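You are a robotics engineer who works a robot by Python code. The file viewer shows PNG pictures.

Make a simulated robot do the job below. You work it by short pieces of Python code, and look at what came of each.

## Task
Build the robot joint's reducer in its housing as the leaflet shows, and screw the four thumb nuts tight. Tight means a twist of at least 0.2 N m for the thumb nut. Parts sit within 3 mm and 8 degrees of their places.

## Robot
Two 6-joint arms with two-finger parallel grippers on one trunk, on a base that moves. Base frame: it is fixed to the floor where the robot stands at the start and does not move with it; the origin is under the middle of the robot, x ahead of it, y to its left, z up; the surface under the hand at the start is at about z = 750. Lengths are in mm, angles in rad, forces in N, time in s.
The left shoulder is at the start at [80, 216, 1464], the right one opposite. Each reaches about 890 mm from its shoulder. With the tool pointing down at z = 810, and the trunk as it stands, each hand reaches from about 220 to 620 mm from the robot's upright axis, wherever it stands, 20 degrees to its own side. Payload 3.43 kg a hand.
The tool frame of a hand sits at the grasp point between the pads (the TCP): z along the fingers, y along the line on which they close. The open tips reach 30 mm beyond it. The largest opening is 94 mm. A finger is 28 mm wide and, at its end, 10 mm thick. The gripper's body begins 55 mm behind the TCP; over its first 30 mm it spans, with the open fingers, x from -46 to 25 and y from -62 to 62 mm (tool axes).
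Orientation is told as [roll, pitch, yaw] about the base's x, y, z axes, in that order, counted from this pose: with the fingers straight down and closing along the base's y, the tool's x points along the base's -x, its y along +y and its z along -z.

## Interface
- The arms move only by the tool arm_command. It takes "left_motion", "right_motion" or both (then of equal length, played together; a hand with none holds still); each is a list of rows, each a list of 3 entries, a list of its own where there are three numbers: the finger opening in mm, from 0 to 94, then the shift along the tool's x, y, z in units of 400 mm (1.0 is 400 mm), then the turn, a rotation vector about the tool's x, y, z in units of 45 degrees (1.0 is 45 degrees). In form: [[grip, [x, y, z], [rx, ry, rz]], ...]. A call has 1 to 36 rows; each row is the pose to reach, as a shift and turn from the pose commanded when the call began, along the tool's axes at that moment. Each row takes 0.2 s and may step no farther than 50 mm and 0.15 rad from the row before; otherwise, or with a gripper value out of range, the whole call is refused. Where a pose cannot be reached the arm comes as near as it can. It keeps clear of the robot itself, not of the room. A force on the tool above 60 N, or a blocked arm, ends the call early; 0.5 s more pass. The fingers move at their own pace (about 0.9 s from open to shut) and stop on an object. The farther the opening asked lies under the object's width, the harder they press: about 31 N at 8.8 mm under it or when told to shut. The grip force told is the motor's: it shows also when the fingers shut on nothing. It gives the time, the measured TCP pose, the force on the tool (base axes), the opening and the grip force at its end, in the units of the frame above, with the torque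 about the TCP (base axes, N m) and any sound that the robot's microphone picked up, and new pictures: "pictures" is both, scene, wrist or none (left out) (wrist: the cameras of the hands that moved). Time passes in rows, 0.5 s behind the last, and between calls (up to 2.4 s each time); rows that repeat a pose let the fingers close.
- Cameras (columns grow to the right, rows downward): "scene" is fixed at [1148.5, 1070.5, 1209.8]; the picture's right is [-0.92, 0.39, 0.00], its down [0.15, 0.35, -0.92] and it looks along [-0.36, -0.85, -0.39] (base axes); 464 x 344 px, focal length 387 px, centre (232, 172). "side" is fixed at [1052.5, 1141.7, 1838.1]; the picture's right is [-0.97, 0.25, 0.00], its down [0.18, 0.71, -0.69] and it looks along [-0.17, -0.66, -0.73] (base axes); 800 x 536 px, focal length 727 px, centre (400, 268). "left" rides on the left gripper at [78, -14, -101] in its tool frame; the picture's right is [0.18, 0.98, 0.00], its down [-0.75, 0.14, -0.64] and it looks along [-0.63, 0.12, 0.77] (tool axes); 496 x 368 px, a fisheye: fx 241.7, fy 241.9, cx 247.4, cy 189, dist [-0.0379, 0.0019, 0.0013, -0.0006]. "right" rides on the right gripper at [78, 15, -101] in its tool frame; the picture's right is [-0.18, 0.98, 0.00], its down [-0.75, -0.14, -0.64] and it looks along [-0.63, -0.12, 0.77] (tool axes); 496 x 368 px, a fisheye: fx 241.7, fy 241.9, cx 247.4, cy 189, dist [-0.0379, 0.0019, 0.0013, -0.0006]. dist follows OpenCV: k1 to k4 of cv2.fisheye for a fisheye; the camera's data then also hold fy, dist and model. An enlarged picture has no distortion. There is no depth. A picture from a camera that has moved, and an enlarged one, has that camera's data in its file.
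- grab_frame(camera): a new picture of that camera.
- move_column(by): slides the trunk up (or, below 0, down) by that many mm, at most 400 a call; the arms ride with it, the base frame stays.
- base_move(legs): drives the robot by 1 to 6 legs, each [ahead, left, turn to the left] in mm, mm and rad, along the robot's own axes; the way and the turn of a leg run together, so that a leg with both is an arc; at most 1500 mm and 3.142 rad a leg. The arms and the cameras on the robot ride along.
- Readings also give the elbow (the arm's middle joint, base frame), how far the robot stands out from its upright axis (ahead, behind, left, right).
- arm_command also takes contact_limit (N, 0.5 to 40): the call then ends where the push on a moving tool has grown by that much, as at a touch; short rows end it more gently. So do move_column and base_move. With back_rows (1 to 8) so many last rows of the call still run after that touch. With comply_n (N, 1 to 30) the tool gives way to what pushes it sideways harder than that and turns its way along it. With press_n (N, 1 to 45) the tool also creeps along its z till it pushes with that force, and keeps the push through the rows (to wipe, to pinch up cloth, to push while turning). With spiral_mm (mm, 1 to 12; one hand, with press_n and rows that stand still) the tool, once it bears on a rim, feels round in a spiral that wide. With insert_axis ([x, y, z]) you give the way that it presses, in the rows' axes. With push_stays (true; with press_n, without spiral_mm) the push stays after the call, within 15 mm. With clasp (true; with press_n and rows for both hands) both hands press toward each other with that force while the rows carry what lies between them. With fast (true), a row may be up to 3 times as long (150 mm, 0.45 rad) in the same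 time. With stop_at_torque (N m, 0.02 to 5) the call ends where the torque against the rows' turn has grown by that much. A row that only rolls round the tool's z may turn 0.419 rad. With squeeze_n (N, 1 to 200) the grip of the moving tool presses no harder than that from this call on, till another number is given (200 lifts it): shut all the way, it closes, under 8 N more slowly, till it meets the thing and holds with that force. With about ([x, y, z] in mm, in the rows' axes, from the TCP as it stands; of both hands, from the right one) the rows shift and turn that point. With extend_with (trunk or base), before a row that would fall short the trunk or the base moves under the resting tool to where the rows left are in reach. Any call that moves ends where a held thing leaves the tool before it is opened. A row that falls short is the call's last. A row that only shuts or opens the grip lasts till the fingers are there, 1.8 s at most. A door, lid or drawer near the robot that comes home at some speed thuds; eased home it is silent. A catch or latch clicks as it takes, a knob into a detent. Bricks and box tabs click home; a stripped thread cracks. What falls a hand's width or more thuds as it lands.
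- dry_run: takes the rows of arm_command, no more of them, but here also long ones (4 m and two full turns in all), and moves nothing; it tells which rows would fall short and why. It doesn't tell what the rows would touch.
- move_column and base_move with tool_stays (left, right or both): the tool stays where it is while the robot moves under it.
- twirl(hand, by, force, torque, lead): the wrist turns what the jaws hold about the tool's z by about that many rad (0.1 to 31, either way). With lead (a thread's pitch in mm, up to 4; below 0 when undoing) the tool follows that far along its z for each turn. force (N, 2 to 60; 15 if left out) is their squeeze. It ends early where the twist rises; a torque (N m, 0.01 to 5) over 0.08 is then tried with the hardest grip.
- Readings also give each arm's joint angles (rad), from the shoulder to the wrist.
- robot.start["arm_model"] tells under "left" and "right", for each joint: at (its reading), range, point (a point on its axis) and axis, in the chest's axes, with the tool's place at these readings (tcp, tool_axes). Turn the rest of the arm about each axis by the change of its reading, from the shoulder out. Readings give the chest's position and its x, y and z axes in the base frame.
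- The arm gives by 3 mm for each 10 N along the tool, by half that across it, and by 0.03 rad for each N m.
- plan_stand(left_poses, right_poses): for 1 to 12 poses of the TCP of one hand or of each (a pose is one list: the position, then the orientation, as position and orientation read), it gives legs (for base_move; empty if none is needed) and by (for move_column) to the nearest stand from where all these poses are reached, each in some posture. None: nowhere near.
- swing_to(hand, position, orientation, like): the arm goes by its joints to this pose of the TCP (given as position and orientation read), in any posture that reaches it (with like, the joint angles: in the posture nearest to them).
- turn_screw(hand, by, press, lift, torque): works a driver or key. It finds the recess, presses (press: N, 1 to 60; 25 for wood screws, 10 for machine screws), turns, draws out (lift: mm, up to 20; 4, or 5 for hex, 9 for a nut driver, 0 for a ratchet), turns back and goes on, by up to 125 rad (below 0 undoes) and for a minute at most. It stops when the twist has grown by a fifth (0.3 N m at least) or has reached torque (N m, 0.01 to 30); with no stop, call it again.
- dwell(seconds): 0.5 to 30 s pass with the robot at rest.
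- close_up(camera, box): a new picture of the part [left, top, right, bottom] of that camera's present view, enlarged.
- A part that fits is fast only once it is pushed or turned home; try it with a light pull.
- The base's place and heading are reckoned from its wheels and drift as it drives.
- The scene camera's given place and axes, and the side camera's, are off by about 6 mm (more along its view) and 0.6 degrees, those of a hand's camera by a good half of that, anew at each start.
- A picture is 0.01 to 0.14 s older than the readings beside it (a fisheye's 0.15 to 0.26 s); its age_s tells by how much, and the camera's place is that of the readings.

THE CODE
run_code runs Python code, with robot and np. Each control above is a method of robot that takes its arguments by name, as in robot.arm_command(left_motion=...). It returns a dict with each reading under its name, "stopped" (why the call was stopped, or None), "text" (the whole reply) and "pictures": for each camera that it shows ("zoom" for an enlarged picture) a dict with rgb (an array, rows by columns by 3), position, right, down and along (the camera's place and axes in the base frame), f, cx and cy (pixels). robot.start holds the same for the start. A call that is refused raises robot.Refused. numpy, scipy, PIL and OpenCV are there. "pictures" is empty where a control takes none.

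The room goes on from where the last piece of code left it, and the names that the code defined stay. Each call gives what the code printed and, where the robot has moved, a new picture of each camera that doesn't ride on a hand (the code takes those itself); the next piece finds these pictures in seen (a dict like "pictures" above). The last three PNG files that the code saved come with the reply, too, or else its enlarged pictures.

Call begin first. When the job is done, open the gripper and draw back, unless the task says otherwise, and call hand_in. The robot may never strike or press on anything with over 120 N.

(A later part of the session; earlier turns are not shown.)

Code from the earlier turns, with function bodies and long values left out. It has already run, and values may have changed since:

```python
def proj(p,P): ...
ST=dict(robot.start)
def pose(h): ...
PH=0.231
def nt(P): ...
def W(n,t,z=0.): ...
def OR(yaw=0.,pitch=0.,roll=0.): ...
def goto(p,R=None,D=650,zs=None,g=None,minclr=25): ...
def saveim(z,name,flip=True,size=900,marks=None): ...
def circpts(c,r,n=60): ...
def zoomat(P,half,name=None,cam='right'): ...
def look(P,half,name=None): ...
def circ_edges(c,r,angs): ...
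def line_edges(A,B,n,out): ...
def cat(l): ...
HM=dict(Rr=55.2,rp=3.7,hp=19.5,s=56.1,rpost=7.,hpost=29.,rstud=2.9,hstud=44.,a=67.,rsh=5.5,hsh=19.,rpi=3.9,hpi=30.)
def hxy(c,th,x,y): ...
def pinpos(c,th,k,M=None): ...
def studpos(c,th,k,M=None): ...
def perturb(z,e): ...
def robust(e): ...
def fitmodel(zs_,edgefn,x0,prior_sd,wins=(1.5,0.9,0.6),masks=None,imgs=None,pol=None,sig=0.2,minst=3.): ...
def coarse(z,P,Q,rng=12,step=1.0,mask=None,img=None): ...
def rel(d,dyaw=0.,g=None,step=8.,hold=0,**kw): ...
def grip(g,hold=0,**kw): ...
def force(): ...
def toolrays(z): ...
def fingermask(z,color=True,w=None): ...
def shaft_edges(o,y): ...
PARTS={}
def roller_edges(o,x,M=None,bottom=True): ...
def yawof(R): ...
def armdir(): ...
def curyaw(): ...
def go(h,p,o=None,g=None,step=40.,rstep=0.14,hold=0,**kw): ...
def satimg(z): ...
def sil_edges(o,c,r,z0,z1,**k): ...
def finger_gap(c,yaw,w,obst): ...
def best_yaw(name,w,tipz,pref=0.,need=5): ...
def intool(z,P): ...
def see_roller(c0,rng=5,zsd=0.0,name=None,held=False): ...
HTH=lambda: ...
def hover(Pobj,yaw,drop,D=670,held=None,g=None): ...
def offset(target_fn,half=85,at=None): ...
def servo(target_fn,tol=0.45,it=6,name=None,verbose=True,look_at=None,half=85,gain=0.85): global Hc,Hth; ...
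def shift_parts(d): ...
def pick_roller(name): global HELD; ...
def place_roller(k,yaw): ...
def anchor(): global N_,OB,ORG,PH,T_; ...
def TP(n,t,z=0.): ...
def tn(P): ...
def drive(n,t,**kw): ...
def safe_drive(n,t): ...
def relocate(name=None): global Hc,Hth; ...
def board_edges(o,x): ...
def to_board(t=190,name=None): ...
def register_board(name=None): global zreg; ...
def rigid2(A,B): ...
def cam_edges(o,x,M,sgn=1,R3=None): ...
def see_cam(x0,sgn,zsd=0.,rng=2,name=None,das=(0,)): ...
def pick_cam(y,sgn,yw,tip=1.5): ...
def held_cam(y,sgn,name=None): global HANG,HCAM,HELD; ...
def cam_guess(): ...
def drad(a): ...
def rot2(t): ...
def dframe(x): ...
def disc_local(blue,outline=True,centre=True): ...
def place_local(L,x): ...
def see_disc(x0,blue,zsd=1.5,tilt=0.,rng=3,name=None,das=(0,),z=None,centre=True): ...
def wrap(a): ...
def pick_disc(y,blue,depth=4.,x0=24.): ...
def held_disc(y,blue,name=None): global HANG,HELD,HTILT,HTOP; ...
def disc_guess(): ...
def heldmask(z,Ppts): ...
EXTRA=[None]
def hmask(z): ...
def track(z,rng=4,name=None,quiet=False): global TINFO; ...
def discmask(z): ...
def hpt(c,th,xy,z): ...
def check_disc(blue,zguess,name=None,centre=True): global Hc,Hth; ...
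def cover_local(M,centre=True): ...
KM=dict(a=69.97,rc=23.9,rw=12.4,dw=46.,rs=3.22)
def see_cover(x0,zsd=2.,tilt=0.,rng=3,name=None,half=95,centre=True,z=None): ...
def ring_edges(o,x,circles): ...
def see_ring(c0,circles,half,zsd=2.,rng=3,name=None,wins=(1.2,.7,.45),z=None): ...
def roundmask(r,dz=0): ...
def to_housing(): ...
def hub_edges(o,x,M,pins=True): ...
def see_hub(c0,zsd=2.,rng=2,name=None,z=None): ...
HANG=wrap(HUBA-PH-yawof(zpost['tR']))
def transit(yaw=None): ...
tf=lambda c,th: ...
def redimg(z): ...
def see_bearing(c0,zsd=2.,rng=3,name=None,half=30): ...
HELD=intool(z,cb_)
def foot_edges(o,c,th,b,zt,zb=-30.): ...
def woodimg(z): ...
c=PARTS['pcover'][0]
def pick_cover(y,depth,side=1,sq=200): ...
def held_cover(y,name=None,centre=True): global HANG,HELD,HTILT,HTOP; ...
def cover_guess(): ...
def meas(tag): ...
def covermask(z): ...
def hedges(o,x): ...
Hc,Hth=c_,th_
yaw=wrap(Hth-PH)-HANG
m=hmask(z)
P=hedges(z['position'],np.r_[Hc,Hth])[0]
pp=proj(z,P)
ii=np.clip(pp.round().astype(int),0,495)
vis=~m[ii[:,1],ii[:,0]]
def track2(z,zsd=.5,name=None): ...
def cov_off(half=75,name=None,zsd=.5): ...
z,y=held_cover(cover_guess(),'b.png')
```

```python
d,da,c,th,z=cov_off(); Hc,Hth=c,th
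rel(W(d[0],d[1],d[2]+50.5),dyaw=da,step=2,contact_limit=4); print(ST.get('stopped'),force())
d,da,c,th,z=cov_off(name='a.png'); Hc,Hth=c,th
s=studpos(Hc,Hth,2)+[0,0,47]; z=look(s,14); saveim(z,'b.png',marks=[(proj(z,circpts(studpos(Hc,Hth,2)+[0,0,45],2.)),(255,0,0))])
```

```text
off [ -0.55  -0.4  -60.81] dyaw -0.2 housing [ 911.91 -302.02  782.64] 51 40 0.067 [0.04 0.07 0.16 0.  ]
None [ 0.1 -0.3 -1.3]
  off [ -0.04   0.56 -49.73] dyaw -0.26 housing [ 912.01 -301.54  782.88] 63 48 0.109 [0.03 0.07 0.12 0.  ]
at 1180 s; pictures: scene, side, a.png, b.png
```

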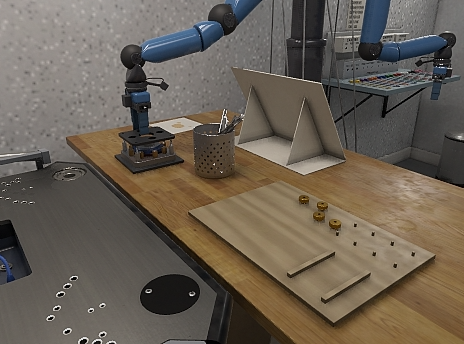

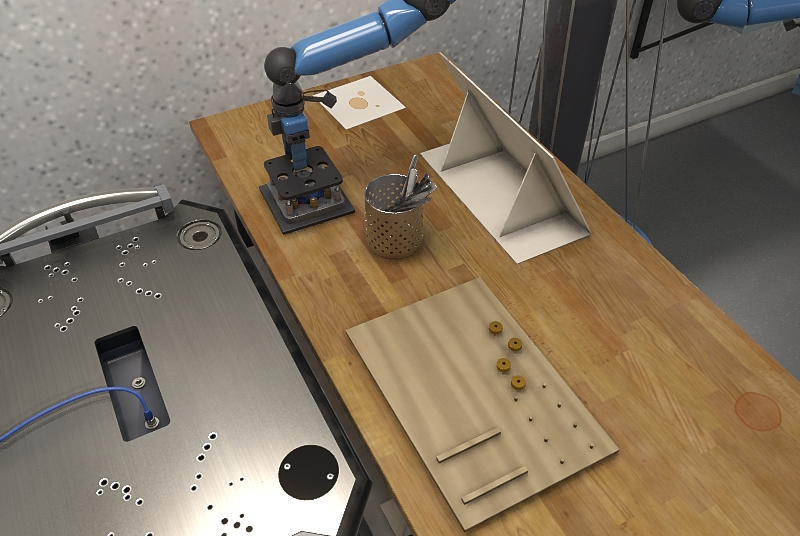

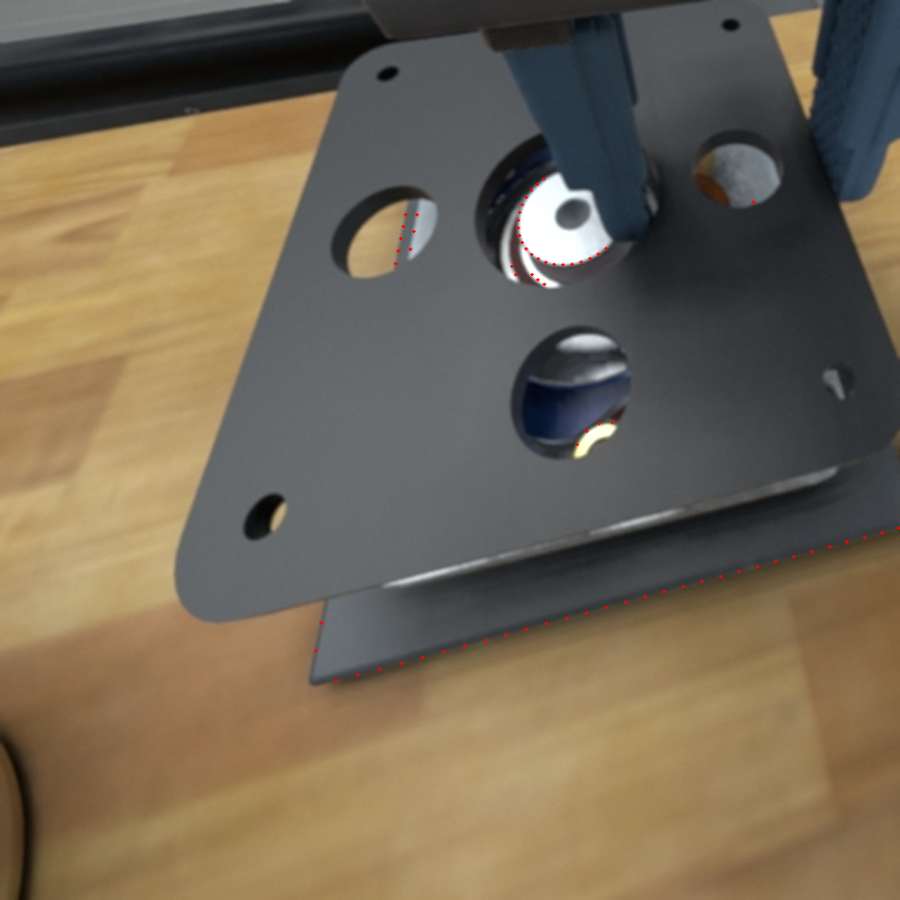

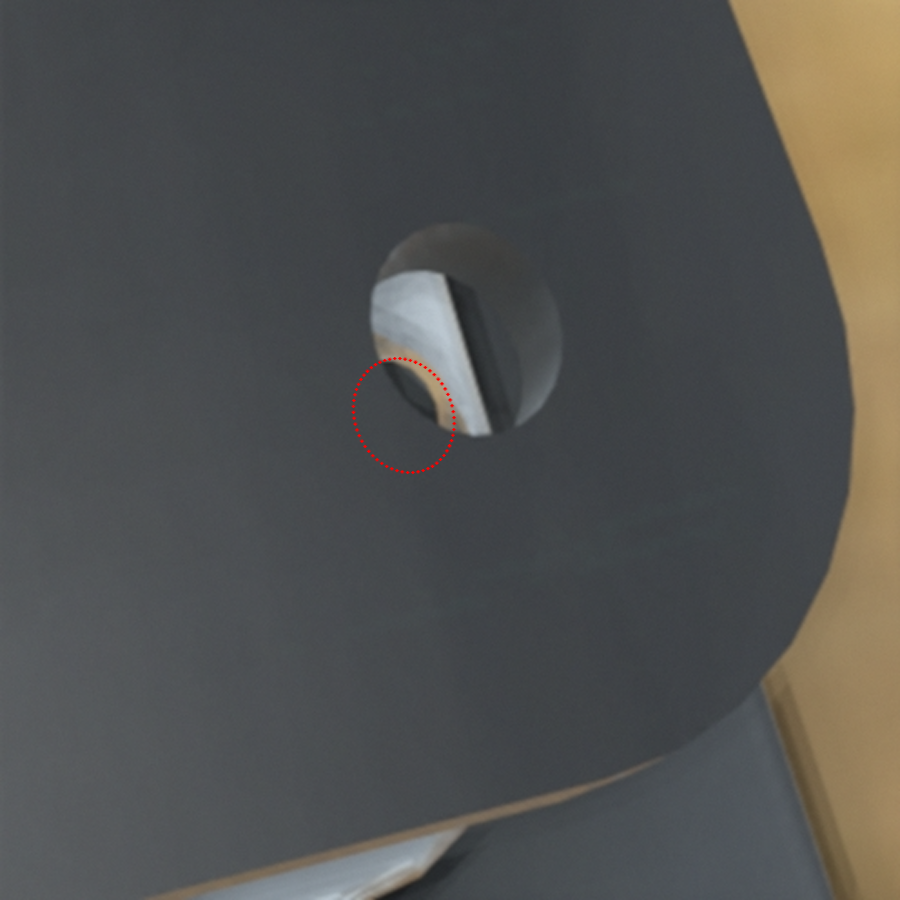

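```python
def studview(name,k=2):
    s=studpos(Hc,Hth,k); z=look(s+[0,0,47],12); c=z['tp']+z['tR']@HELD; th=PH+yawof(z['tR'])+HANG; h=studpos(c,th,k)
    saveim(z,name,marks=[(proj(z,circpts(s+[0,0,45],2.)),(255,0,0)),(proj(z,circpts(s+[0,0,44.1],2.9)),(255,255,0)),(proj(z,circpts(h,3.25)),(0,255,0)),(proj(z,circpts(h+[0,0,8],3.25)),(0,255,255))]); return z
rel(W(d[0],d[1]*.8,d[2]+48.),dyaw=da,step=1,contact_limit=4); print(force())
d,da,c,th,z=cov_off(name='a.png'); Hc,Hth=c,th
z=studview('b.png')
```

```text
[-0.1 -0.2 -1.7]
  off [ -0.44  -0.15 -49.01] dyaw 0.23 housing [ 911.72 -301.82  782.76] 64 44 0.137 [0.03 0.07 0.12 0.  ]
at 1182 s; pictures: scene, side, a.png, b.png
```

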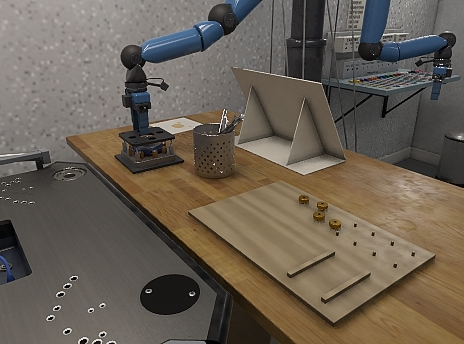

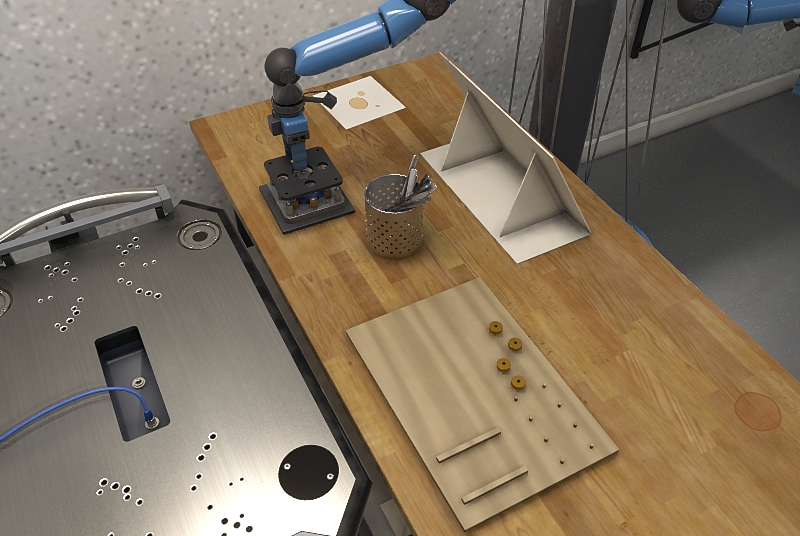

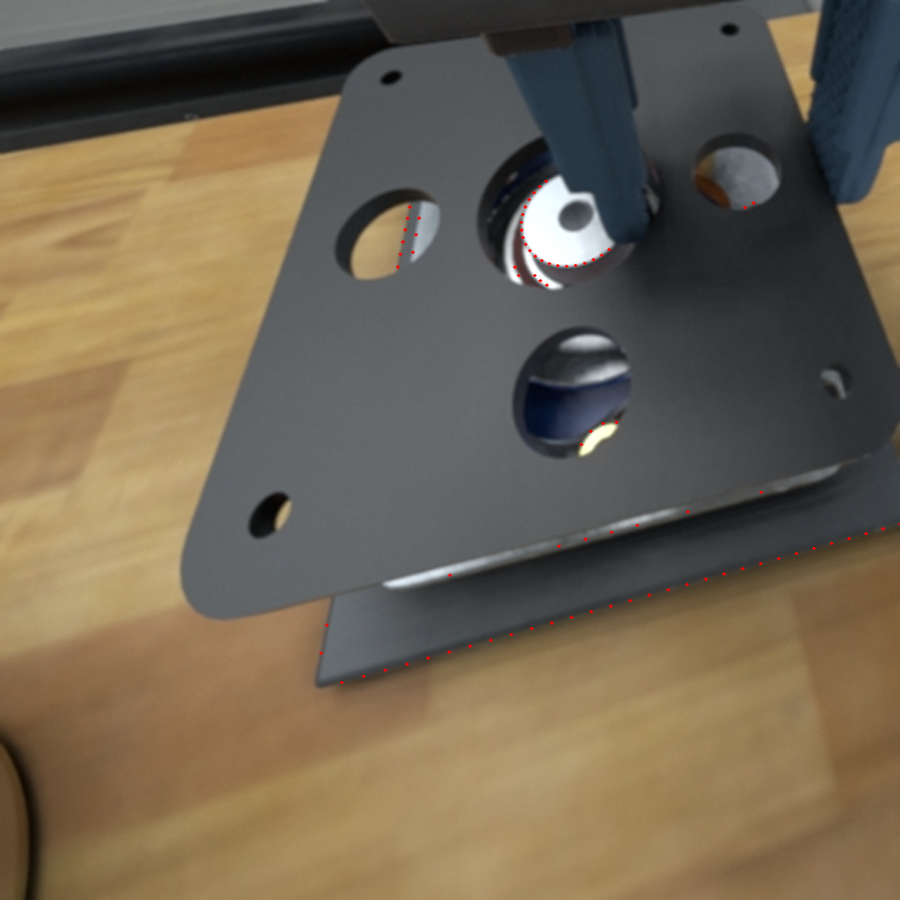

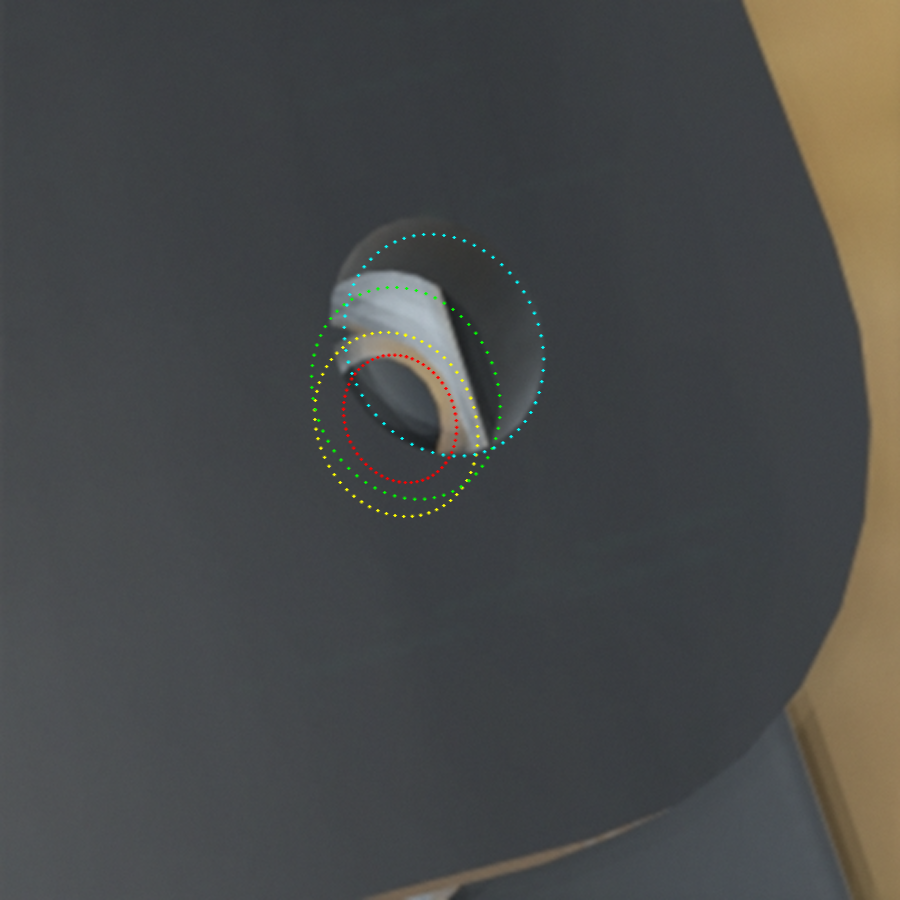

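```python
rel(W(-0.55,-0.1,-1.5),dyaw=np.radians(0.1),step=.5,contact_limit=3); print(force(),ST.get('stopped'))
d,da,c,th,z=cov_off(); Hc,Hth=c,th
r=rel(W(0,0,-1.5),step=.4,contact_limit=3); print(r['stopped'],force())
d,da,c,th,z=cov_off(name='a.png'); Hc,Hth=c,th
z=studview('b.png')
```

```text
[ 0.2  0.2 -1.7] None
  off [  0.18   0.54 -46.72] dyaw 0.32 housing [ 911.77 -301.57  782.32] 63 50 0.129 [0.03 0.07 0.12 0.  ]
None [ 0.2 -0.2  0.3]
  off [ -0.26   0.53 -45.61] dyaw 0.26 housing [ 911.54 -301.38  782.53] 60 49 0.094 [0.03 0.07 0.12 0.  ]
at 1186 s; pictures: scene, side, a.png, b.png
```

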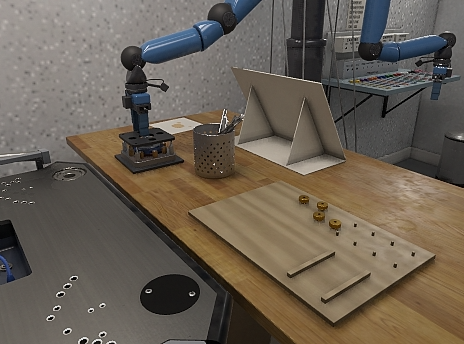

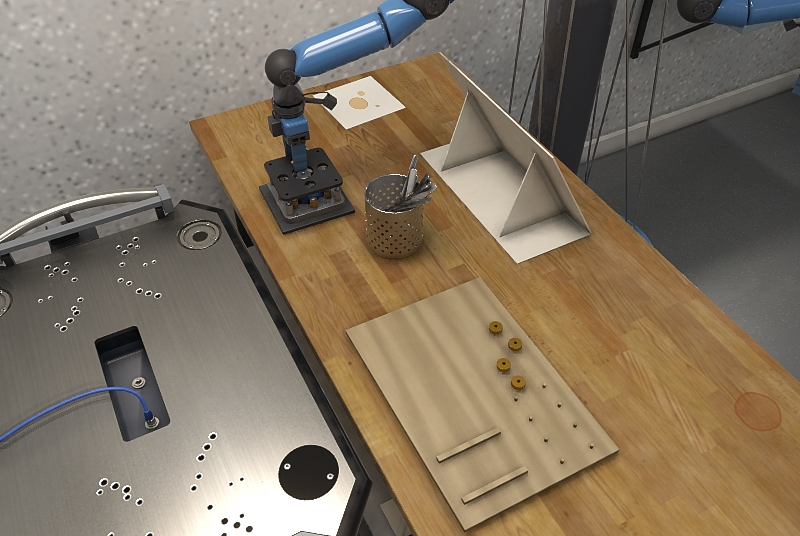

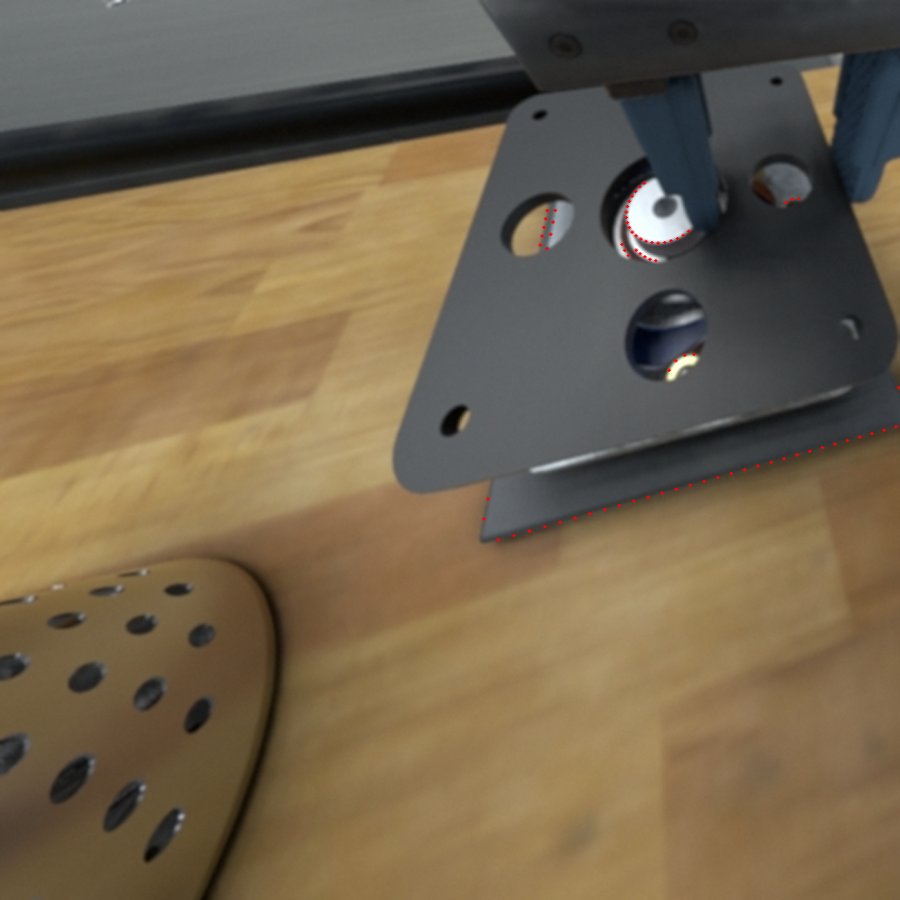

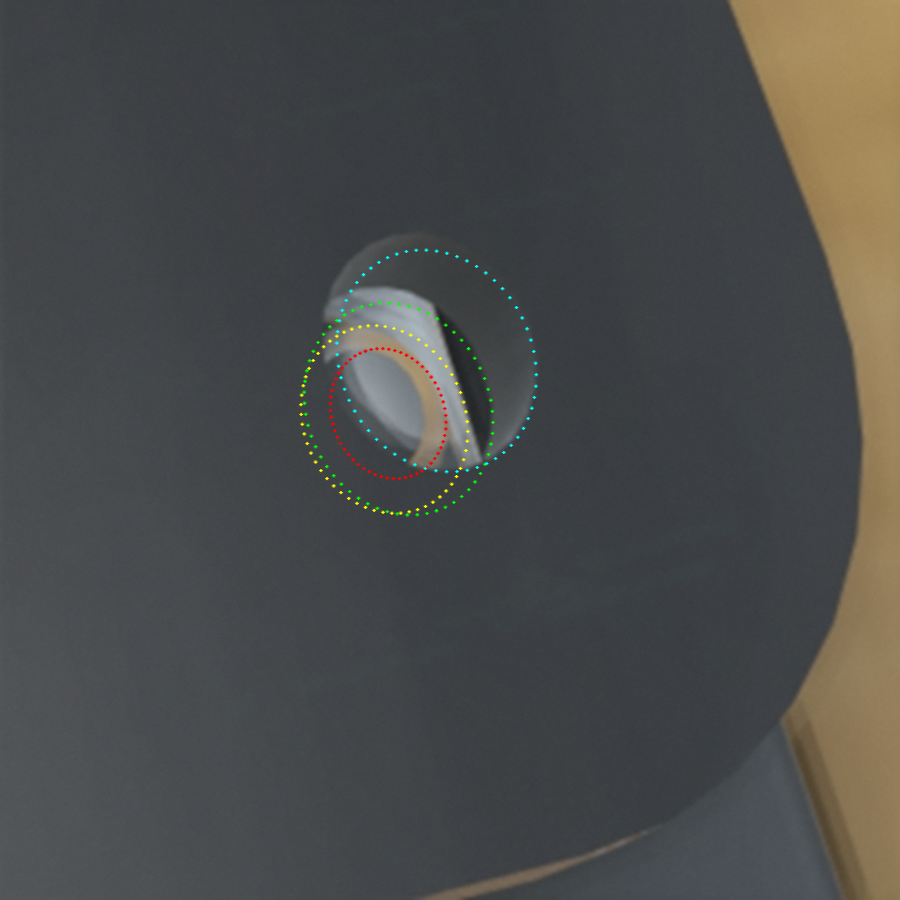

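```python
r=rel(W(0,0.55,0.3),dyaw=np.radians(0.12),step=.4,contact_limit=3); print(r['stopped'],force())
d,da,c,th,z=cov_off(); Hc,Hth=c,th
z=studview('b.png')
```

```text
! stopped in row 2 (right hand): the force on the tool changed by as much as was asked; the commanded pose now lies on the row's line, as far along as the tool got
stopped in row 2 (right hand): the force on the tool changed by as much as was asked; the commanded pose now lies on the row's line, as far along as the tool got [ 0.1 -1.   0.1]
  off [ -0.47  -1.02 -45.63] dyaw 0.23 housing [ 912.14 -301.07  783.4 ] 60 46 0.088 [0.03 0.06 0.12 0.  ]
at 1188 s; pictures: scene, side, b.png
```

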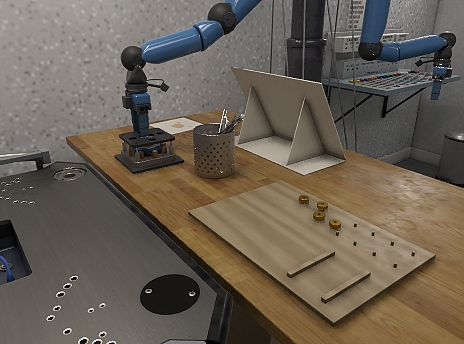

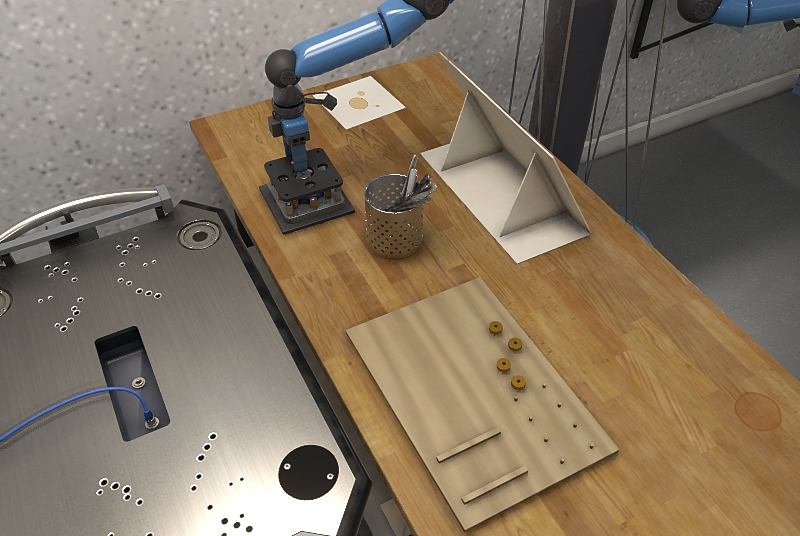

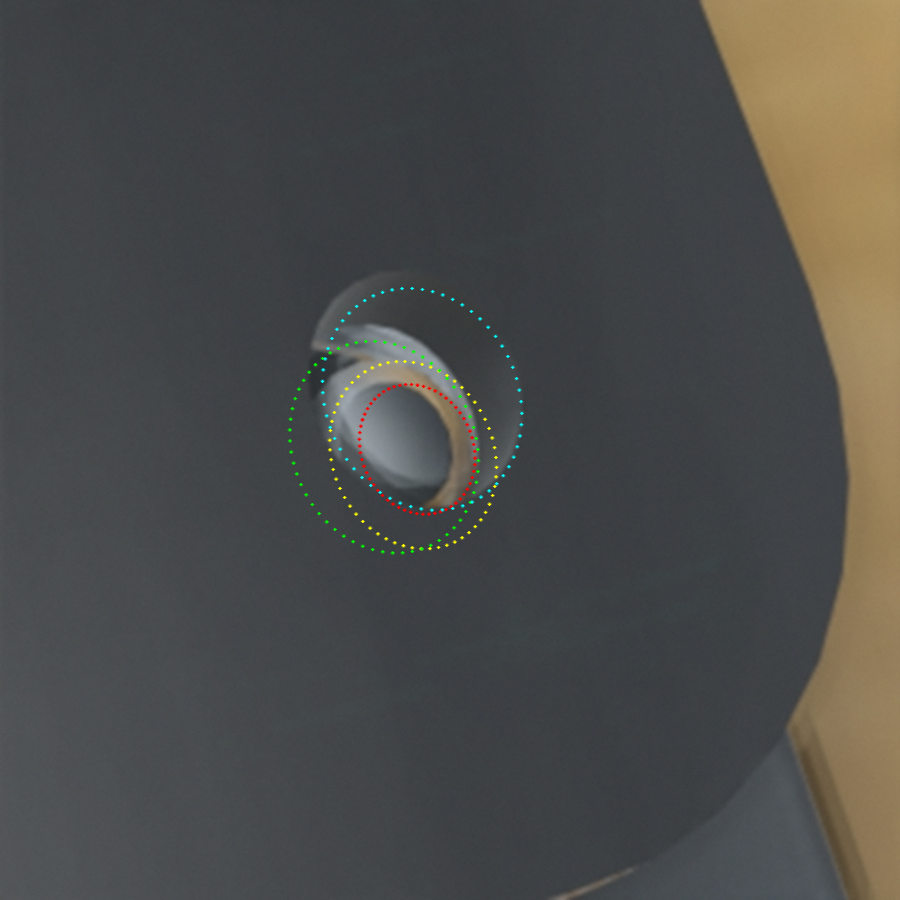

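```python
for i in range(5):
    r=rel(W(np.clip(d[0]*.4,-.25,.25),np.clip(d[1]*.4,-.3,.3),0.1),step=.4); print(force())
    d,da,c,th,z=cov_off(); Hc,Hth=c,th
    if np.hypot(d[0],d[1]+0.1)<0.5: break
z=studview('b.png')
```

```text
[ 0.3 -0.2 -1.6]
  off [  0.06  -0.21 -45.74] dyaw 0.27 housing [ 911.5  -301.54  782.51] 63 51 0.092 [0.03 0.06 0.11 0.  ]
at 1190 s; pictures: scene, side, b.png
```

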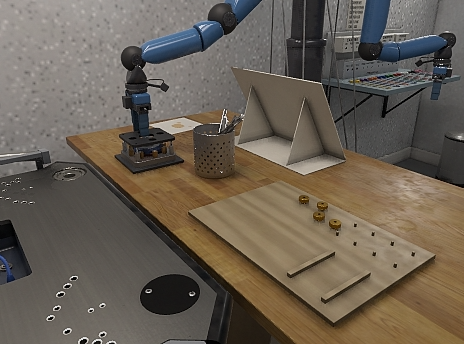

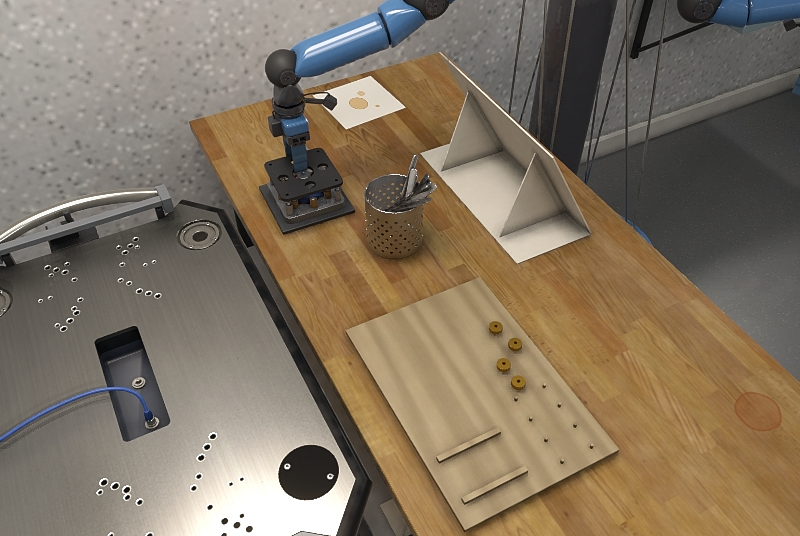

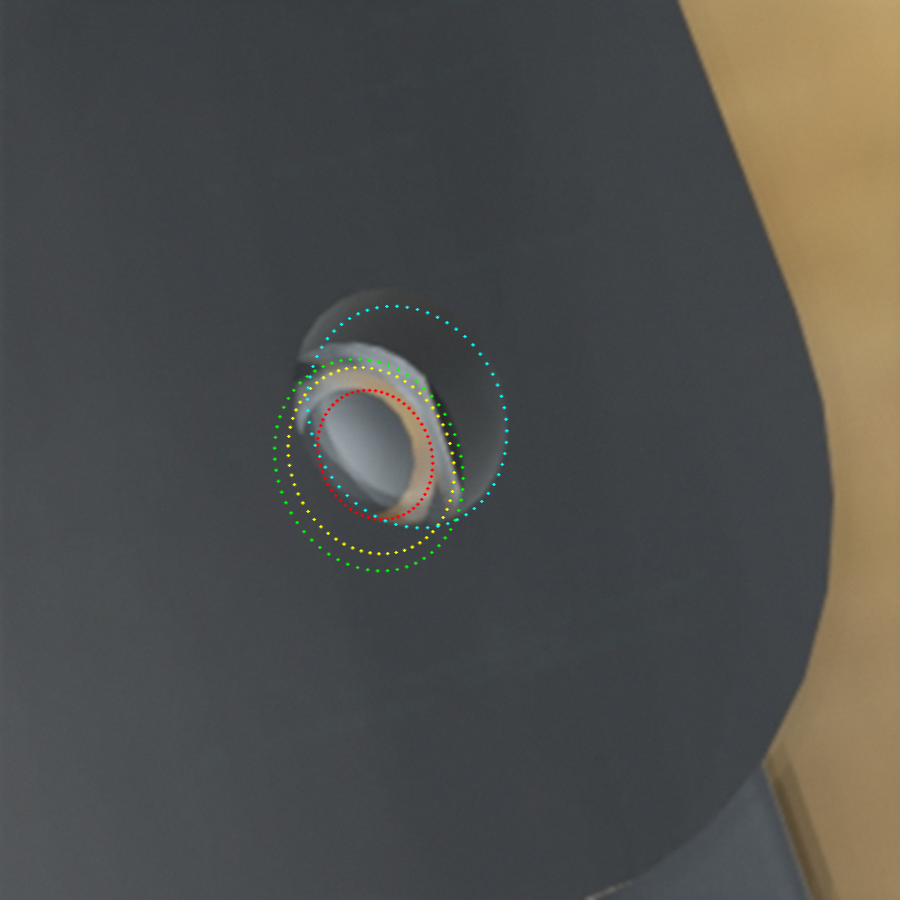

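```python
r=grip(57,hold=3); print(r['text'][:900]); print(force())
z,y,info=see_cover(np.r_[Hc+[0,0,35],Hth],zsd=6,tilt=.1,rng=0,name='a.png',half=80)
print(nt(y[:3]-Hc),np.degrees(y[3]-Hth),np.degrees(y[4:]),info)
zoomat(Hc+W(-20,-40,30),110,'b.png',cam='scene')
```

```text
time: 1190.9
left_position: [-285.0, -202.9, 872.8]
left_orientation: [-0.004, -0.006, 2.386]
left_contact_force: [0.4, 0.0, 0.2]
left_mean force: [0.04, 0.12, -0.29]
left_wrist_torque: [-0.02, -0.01, 0.01]
left_width: 93.9
left_grasp_force: 0.1
left_joint angles: [1.197, -0.18, 0.0, 1.953, 0.007, -1.768, -0.592]
left_elbow: [31.3, -254.2, 1049.9]
right_position: [978.1, -20.0, 858.8]
right_orientation: [0.003, 0.005, 0.333]
right_contact_force: [-0.7, -0.5, 5.7]
right_mean force: [-0.29, -0.13, 0.03]
right_wrist_torque: [0.18, -0.02, 0.04]
right_width: 57.5
right_grasp_force: 0.0
right_joint angles: [1.538, 0.747, 0.0, 0.593, 0.003, -1.347, -0.091]
right_elbow: [691.7, -92.8, 1174.3]
right joints allow a turn about the tool's z of: [2.967, -2.793]
trunk travel left (down, up): [-745.0, 95.0]
robot x, y, heading: [226.8, -285.6, 1.779]
stands out: [305.0, 378.0, 545.0, 837.0]
chest posit
[0.2 0.2 1. ]
[-0.16 -0.09 34.42] 0.14370513475694435 [ 0.07 -0.09] {'n': 179, 'med': 0.112, 'inl': 123, 'sd': array([0.03, 0.03, 0.04, 0.  , 0.  , 0.  ])}
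at 1192 s; pictures: scene, side, a.png, b.png
```

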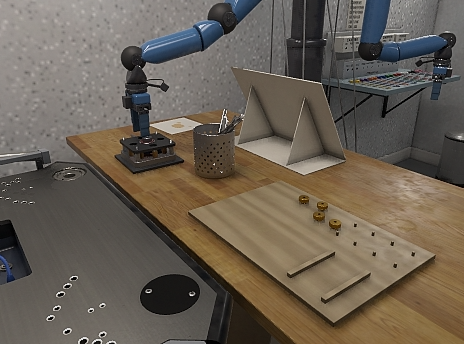

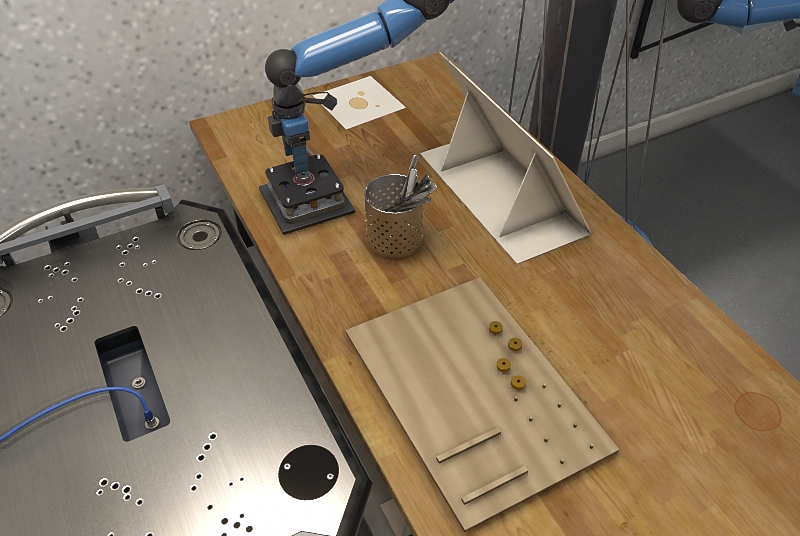

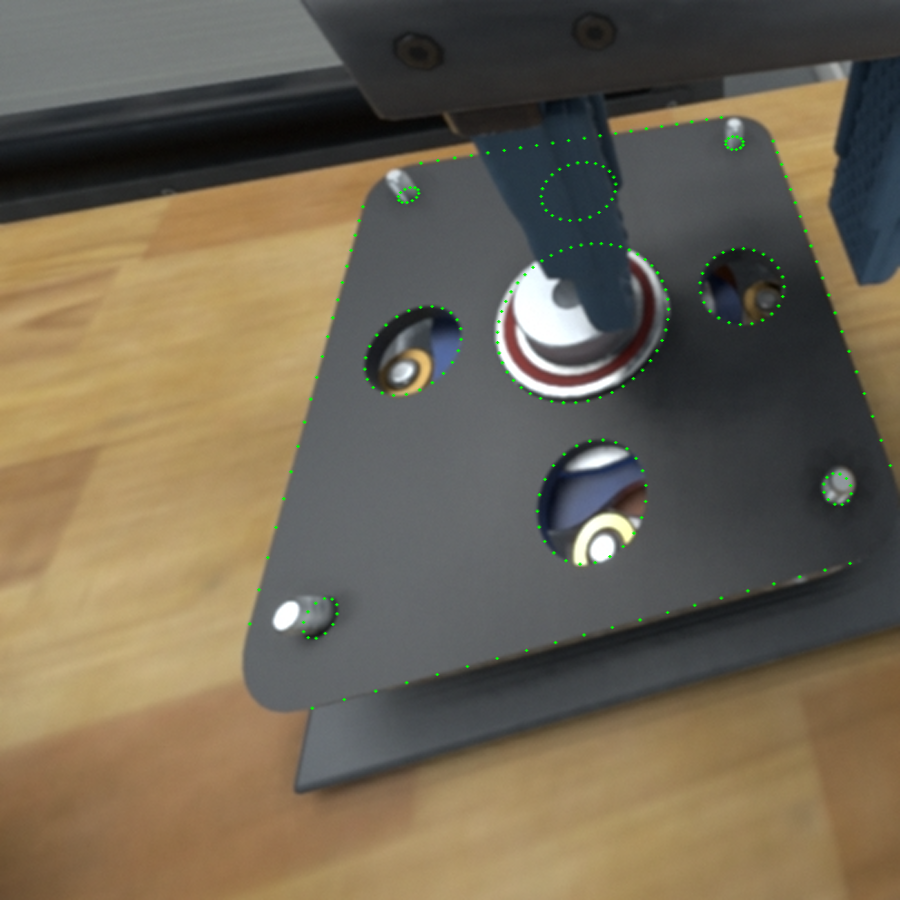

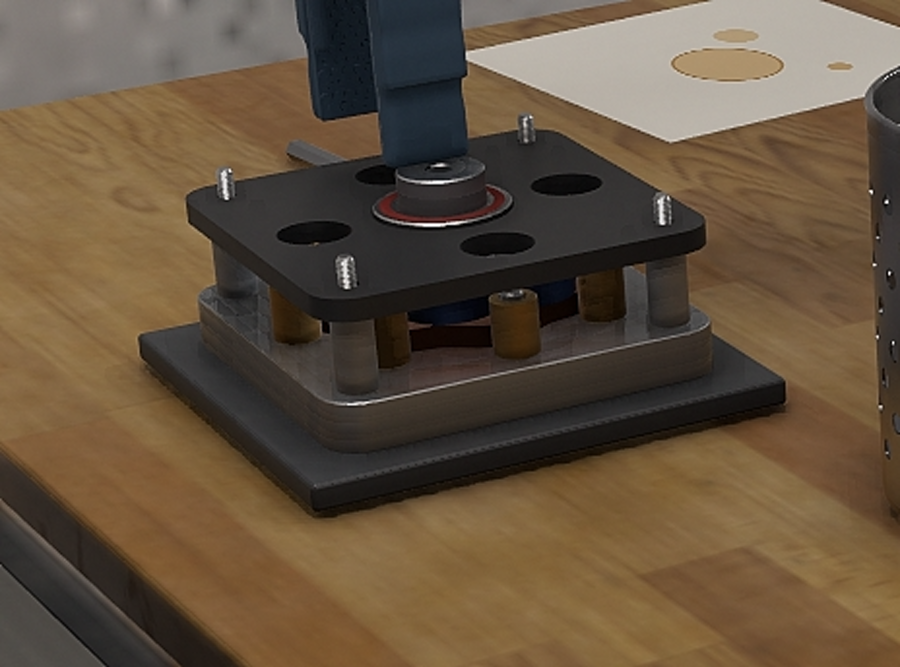

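```python
EXTRA[0]=None
rel([0,0,25],step=5)
print(KM, PARTS)
goto(Hc+W(20,0,120),OR(0),D=665,g=60)
z,y,info=see_cover(np.r_[Hc+[0,0,34.4],Hth],zsd=3,tilt=.1,rng=0,name='a.png',half=100)
print(nt(y[:3]-Hc),np.degrees(y[3]-Hth),np.degrees(y[4:]),info)
saveim(robot.grab_frame(camera='right')['pictures']['right'],'b.png')
```

```text
{'a': 69.97, 'rc': 23.9, 'rw': 12.4, 'dw': 46.0, 'rs': 3.22} {'p0': [array([595.94, 604.53, 772.  ]), 2.6, 9], 'p1': [array([544.78, 728.61, 772.  ]), 2.6, 9], 'p2': [array([541.  , 581.92, 772.  ]), 2.6, 9], 'p3': [array([489.71, 707.83, 772.  ]), 2.6, 9], 'n0': [array([586.96, 575.75, 780.  ]), 12.5, 17], 'n1': [array([605.56, 536.08, 780.  ]), 12.5, 17], 'n2': [array([575.79, 492.07, 780.  ]), 12.5, 17], 'n3': [array([604.18, 449.99, 780.  ]), 12.5, 17]}
[-0.13  0.33 34.8 ] 0.1318663248410328 [-0.04 -0.06] {'n': 213, 'med': 0.081, 'inl': 148, 'sd': array([0.02, 0.02, 0.04, 0.  , 0.  , 0.  ])}
at 1195 s; pictures: scene, side, a.png, b.png
```

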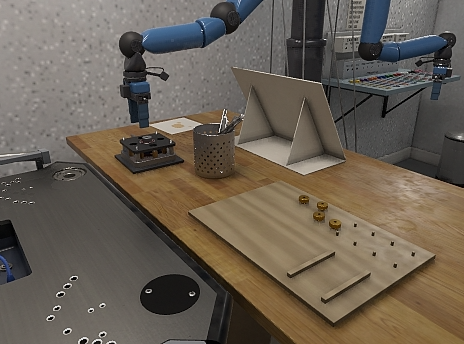

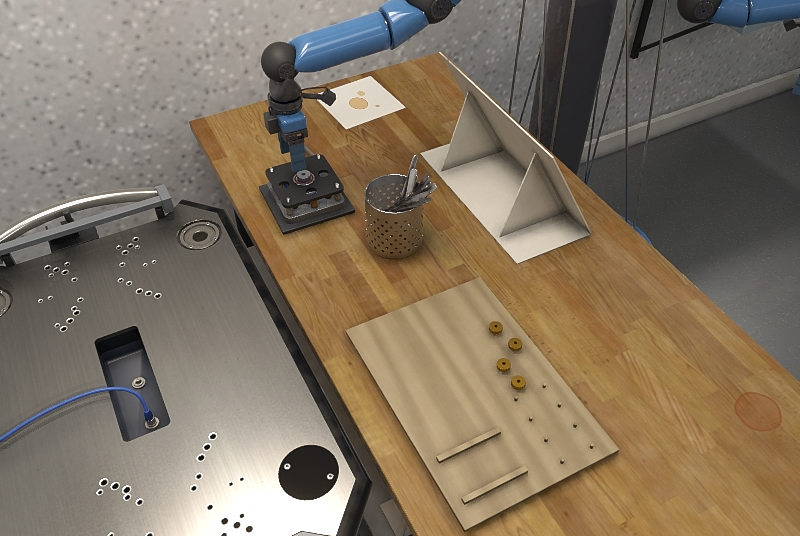

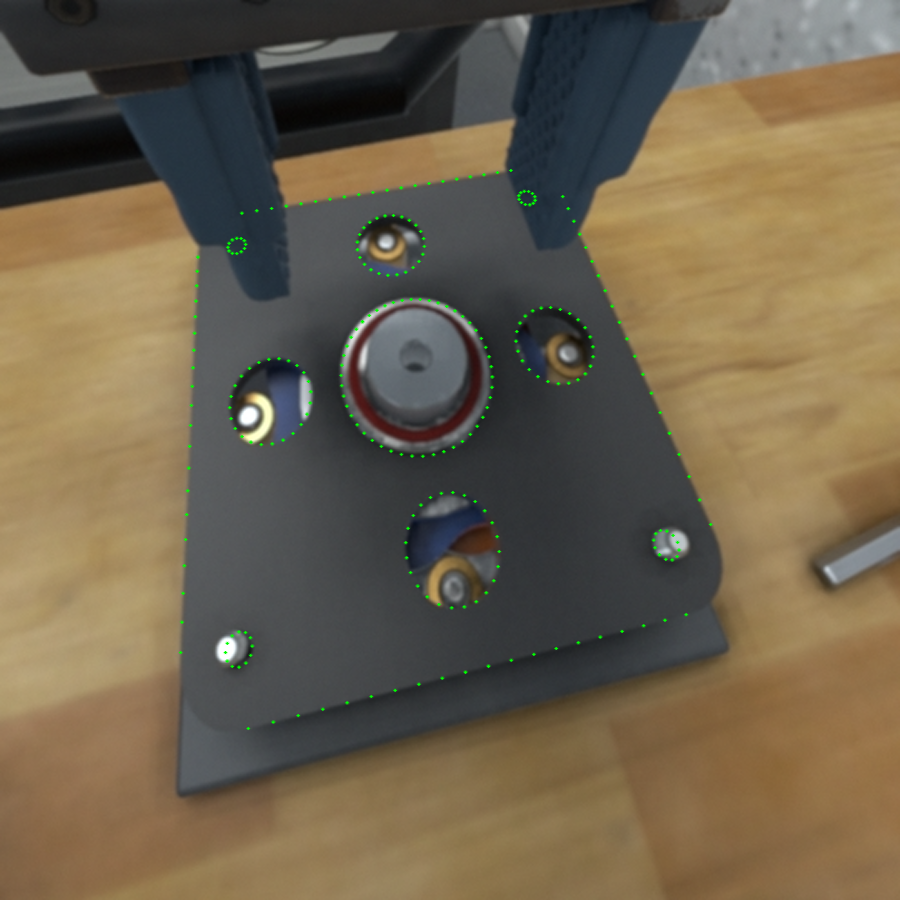

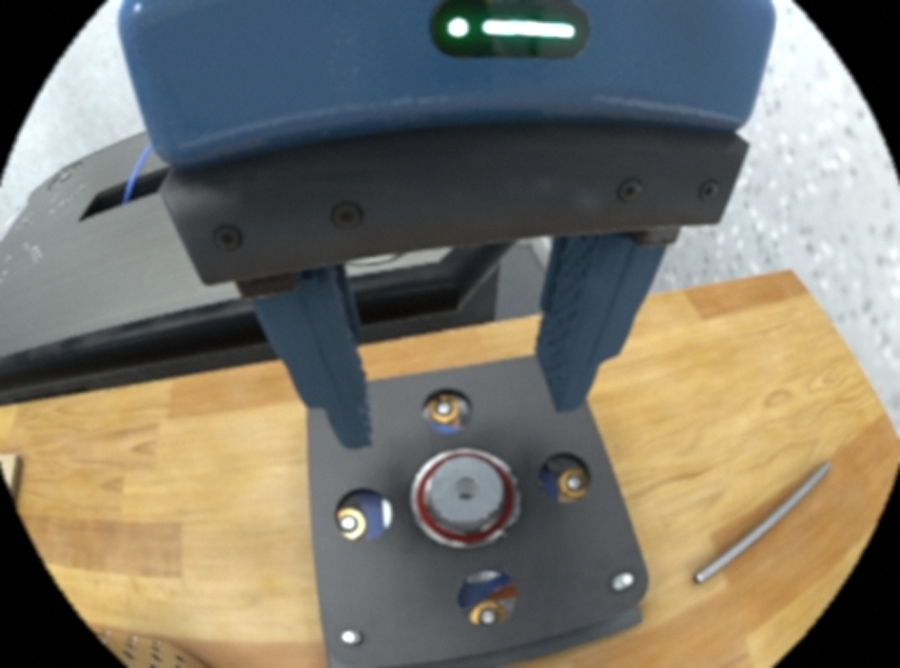

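```python
hedges_old=hedges
def cover_local2():
    M=KM; l=[circ_edges([0,0,3.],21.,np.linspace(2.0,4.28,16)),circ_edges([0,0,14.6],14.95,np.linspace(0,2*np.pi,30,endpoint=False))]
    l=[]
    for k in range(4):
        t=k*np.pi/2; u=np.array([np.cos(t),np.sin(t),0]); v=np.array([-u[1],u[0],0])
        l.append(circ_edges(u*M['dw'],M['rw'],np.linspace(0,2*np.pi,32,endpoint=False)))
        l.append(line_edges(u*M['a']-v*54,u*M['a']+v*54,28,u))
    return cat(l)
CL2=cover_local2()
def hedges(o,x):
    e=place_local(CL2,np.r_[x[0],x[1],x[2]+35,x[3],0,0]); return e
Hc=y[:3]-[0,0,35]; Hth=y[3]
z=look(Hc+[0,0,35],100); Hc,Hth=track(z,rng=2,name='a.png'); anchor()
ims=[]
for k in (1,2):
    s=studpos(Hc,Hth,k); z=look(s+[0,0,42],9); saveim(z,'bc'[k-1]+'.png',marks=[(proj(z,circpts(s+[0,0,45],2.)),(255,0,0)),(proj(z,circpts(s+[0,0,44.1],2.9)),(255,255,0)),(proj(z,circpts(s+[0,0,35],3.3)),(0,255,0))])
```

```text
housing [ 911.38 -301.29  782.32] 0.1 {'n': 201, 'med': 0.049, 'inl': 172, 'sd': array([0.02, 0.02, 0.04, 0.  ])}
at 1195 s; pictures: a.png, b.png, c.png
```

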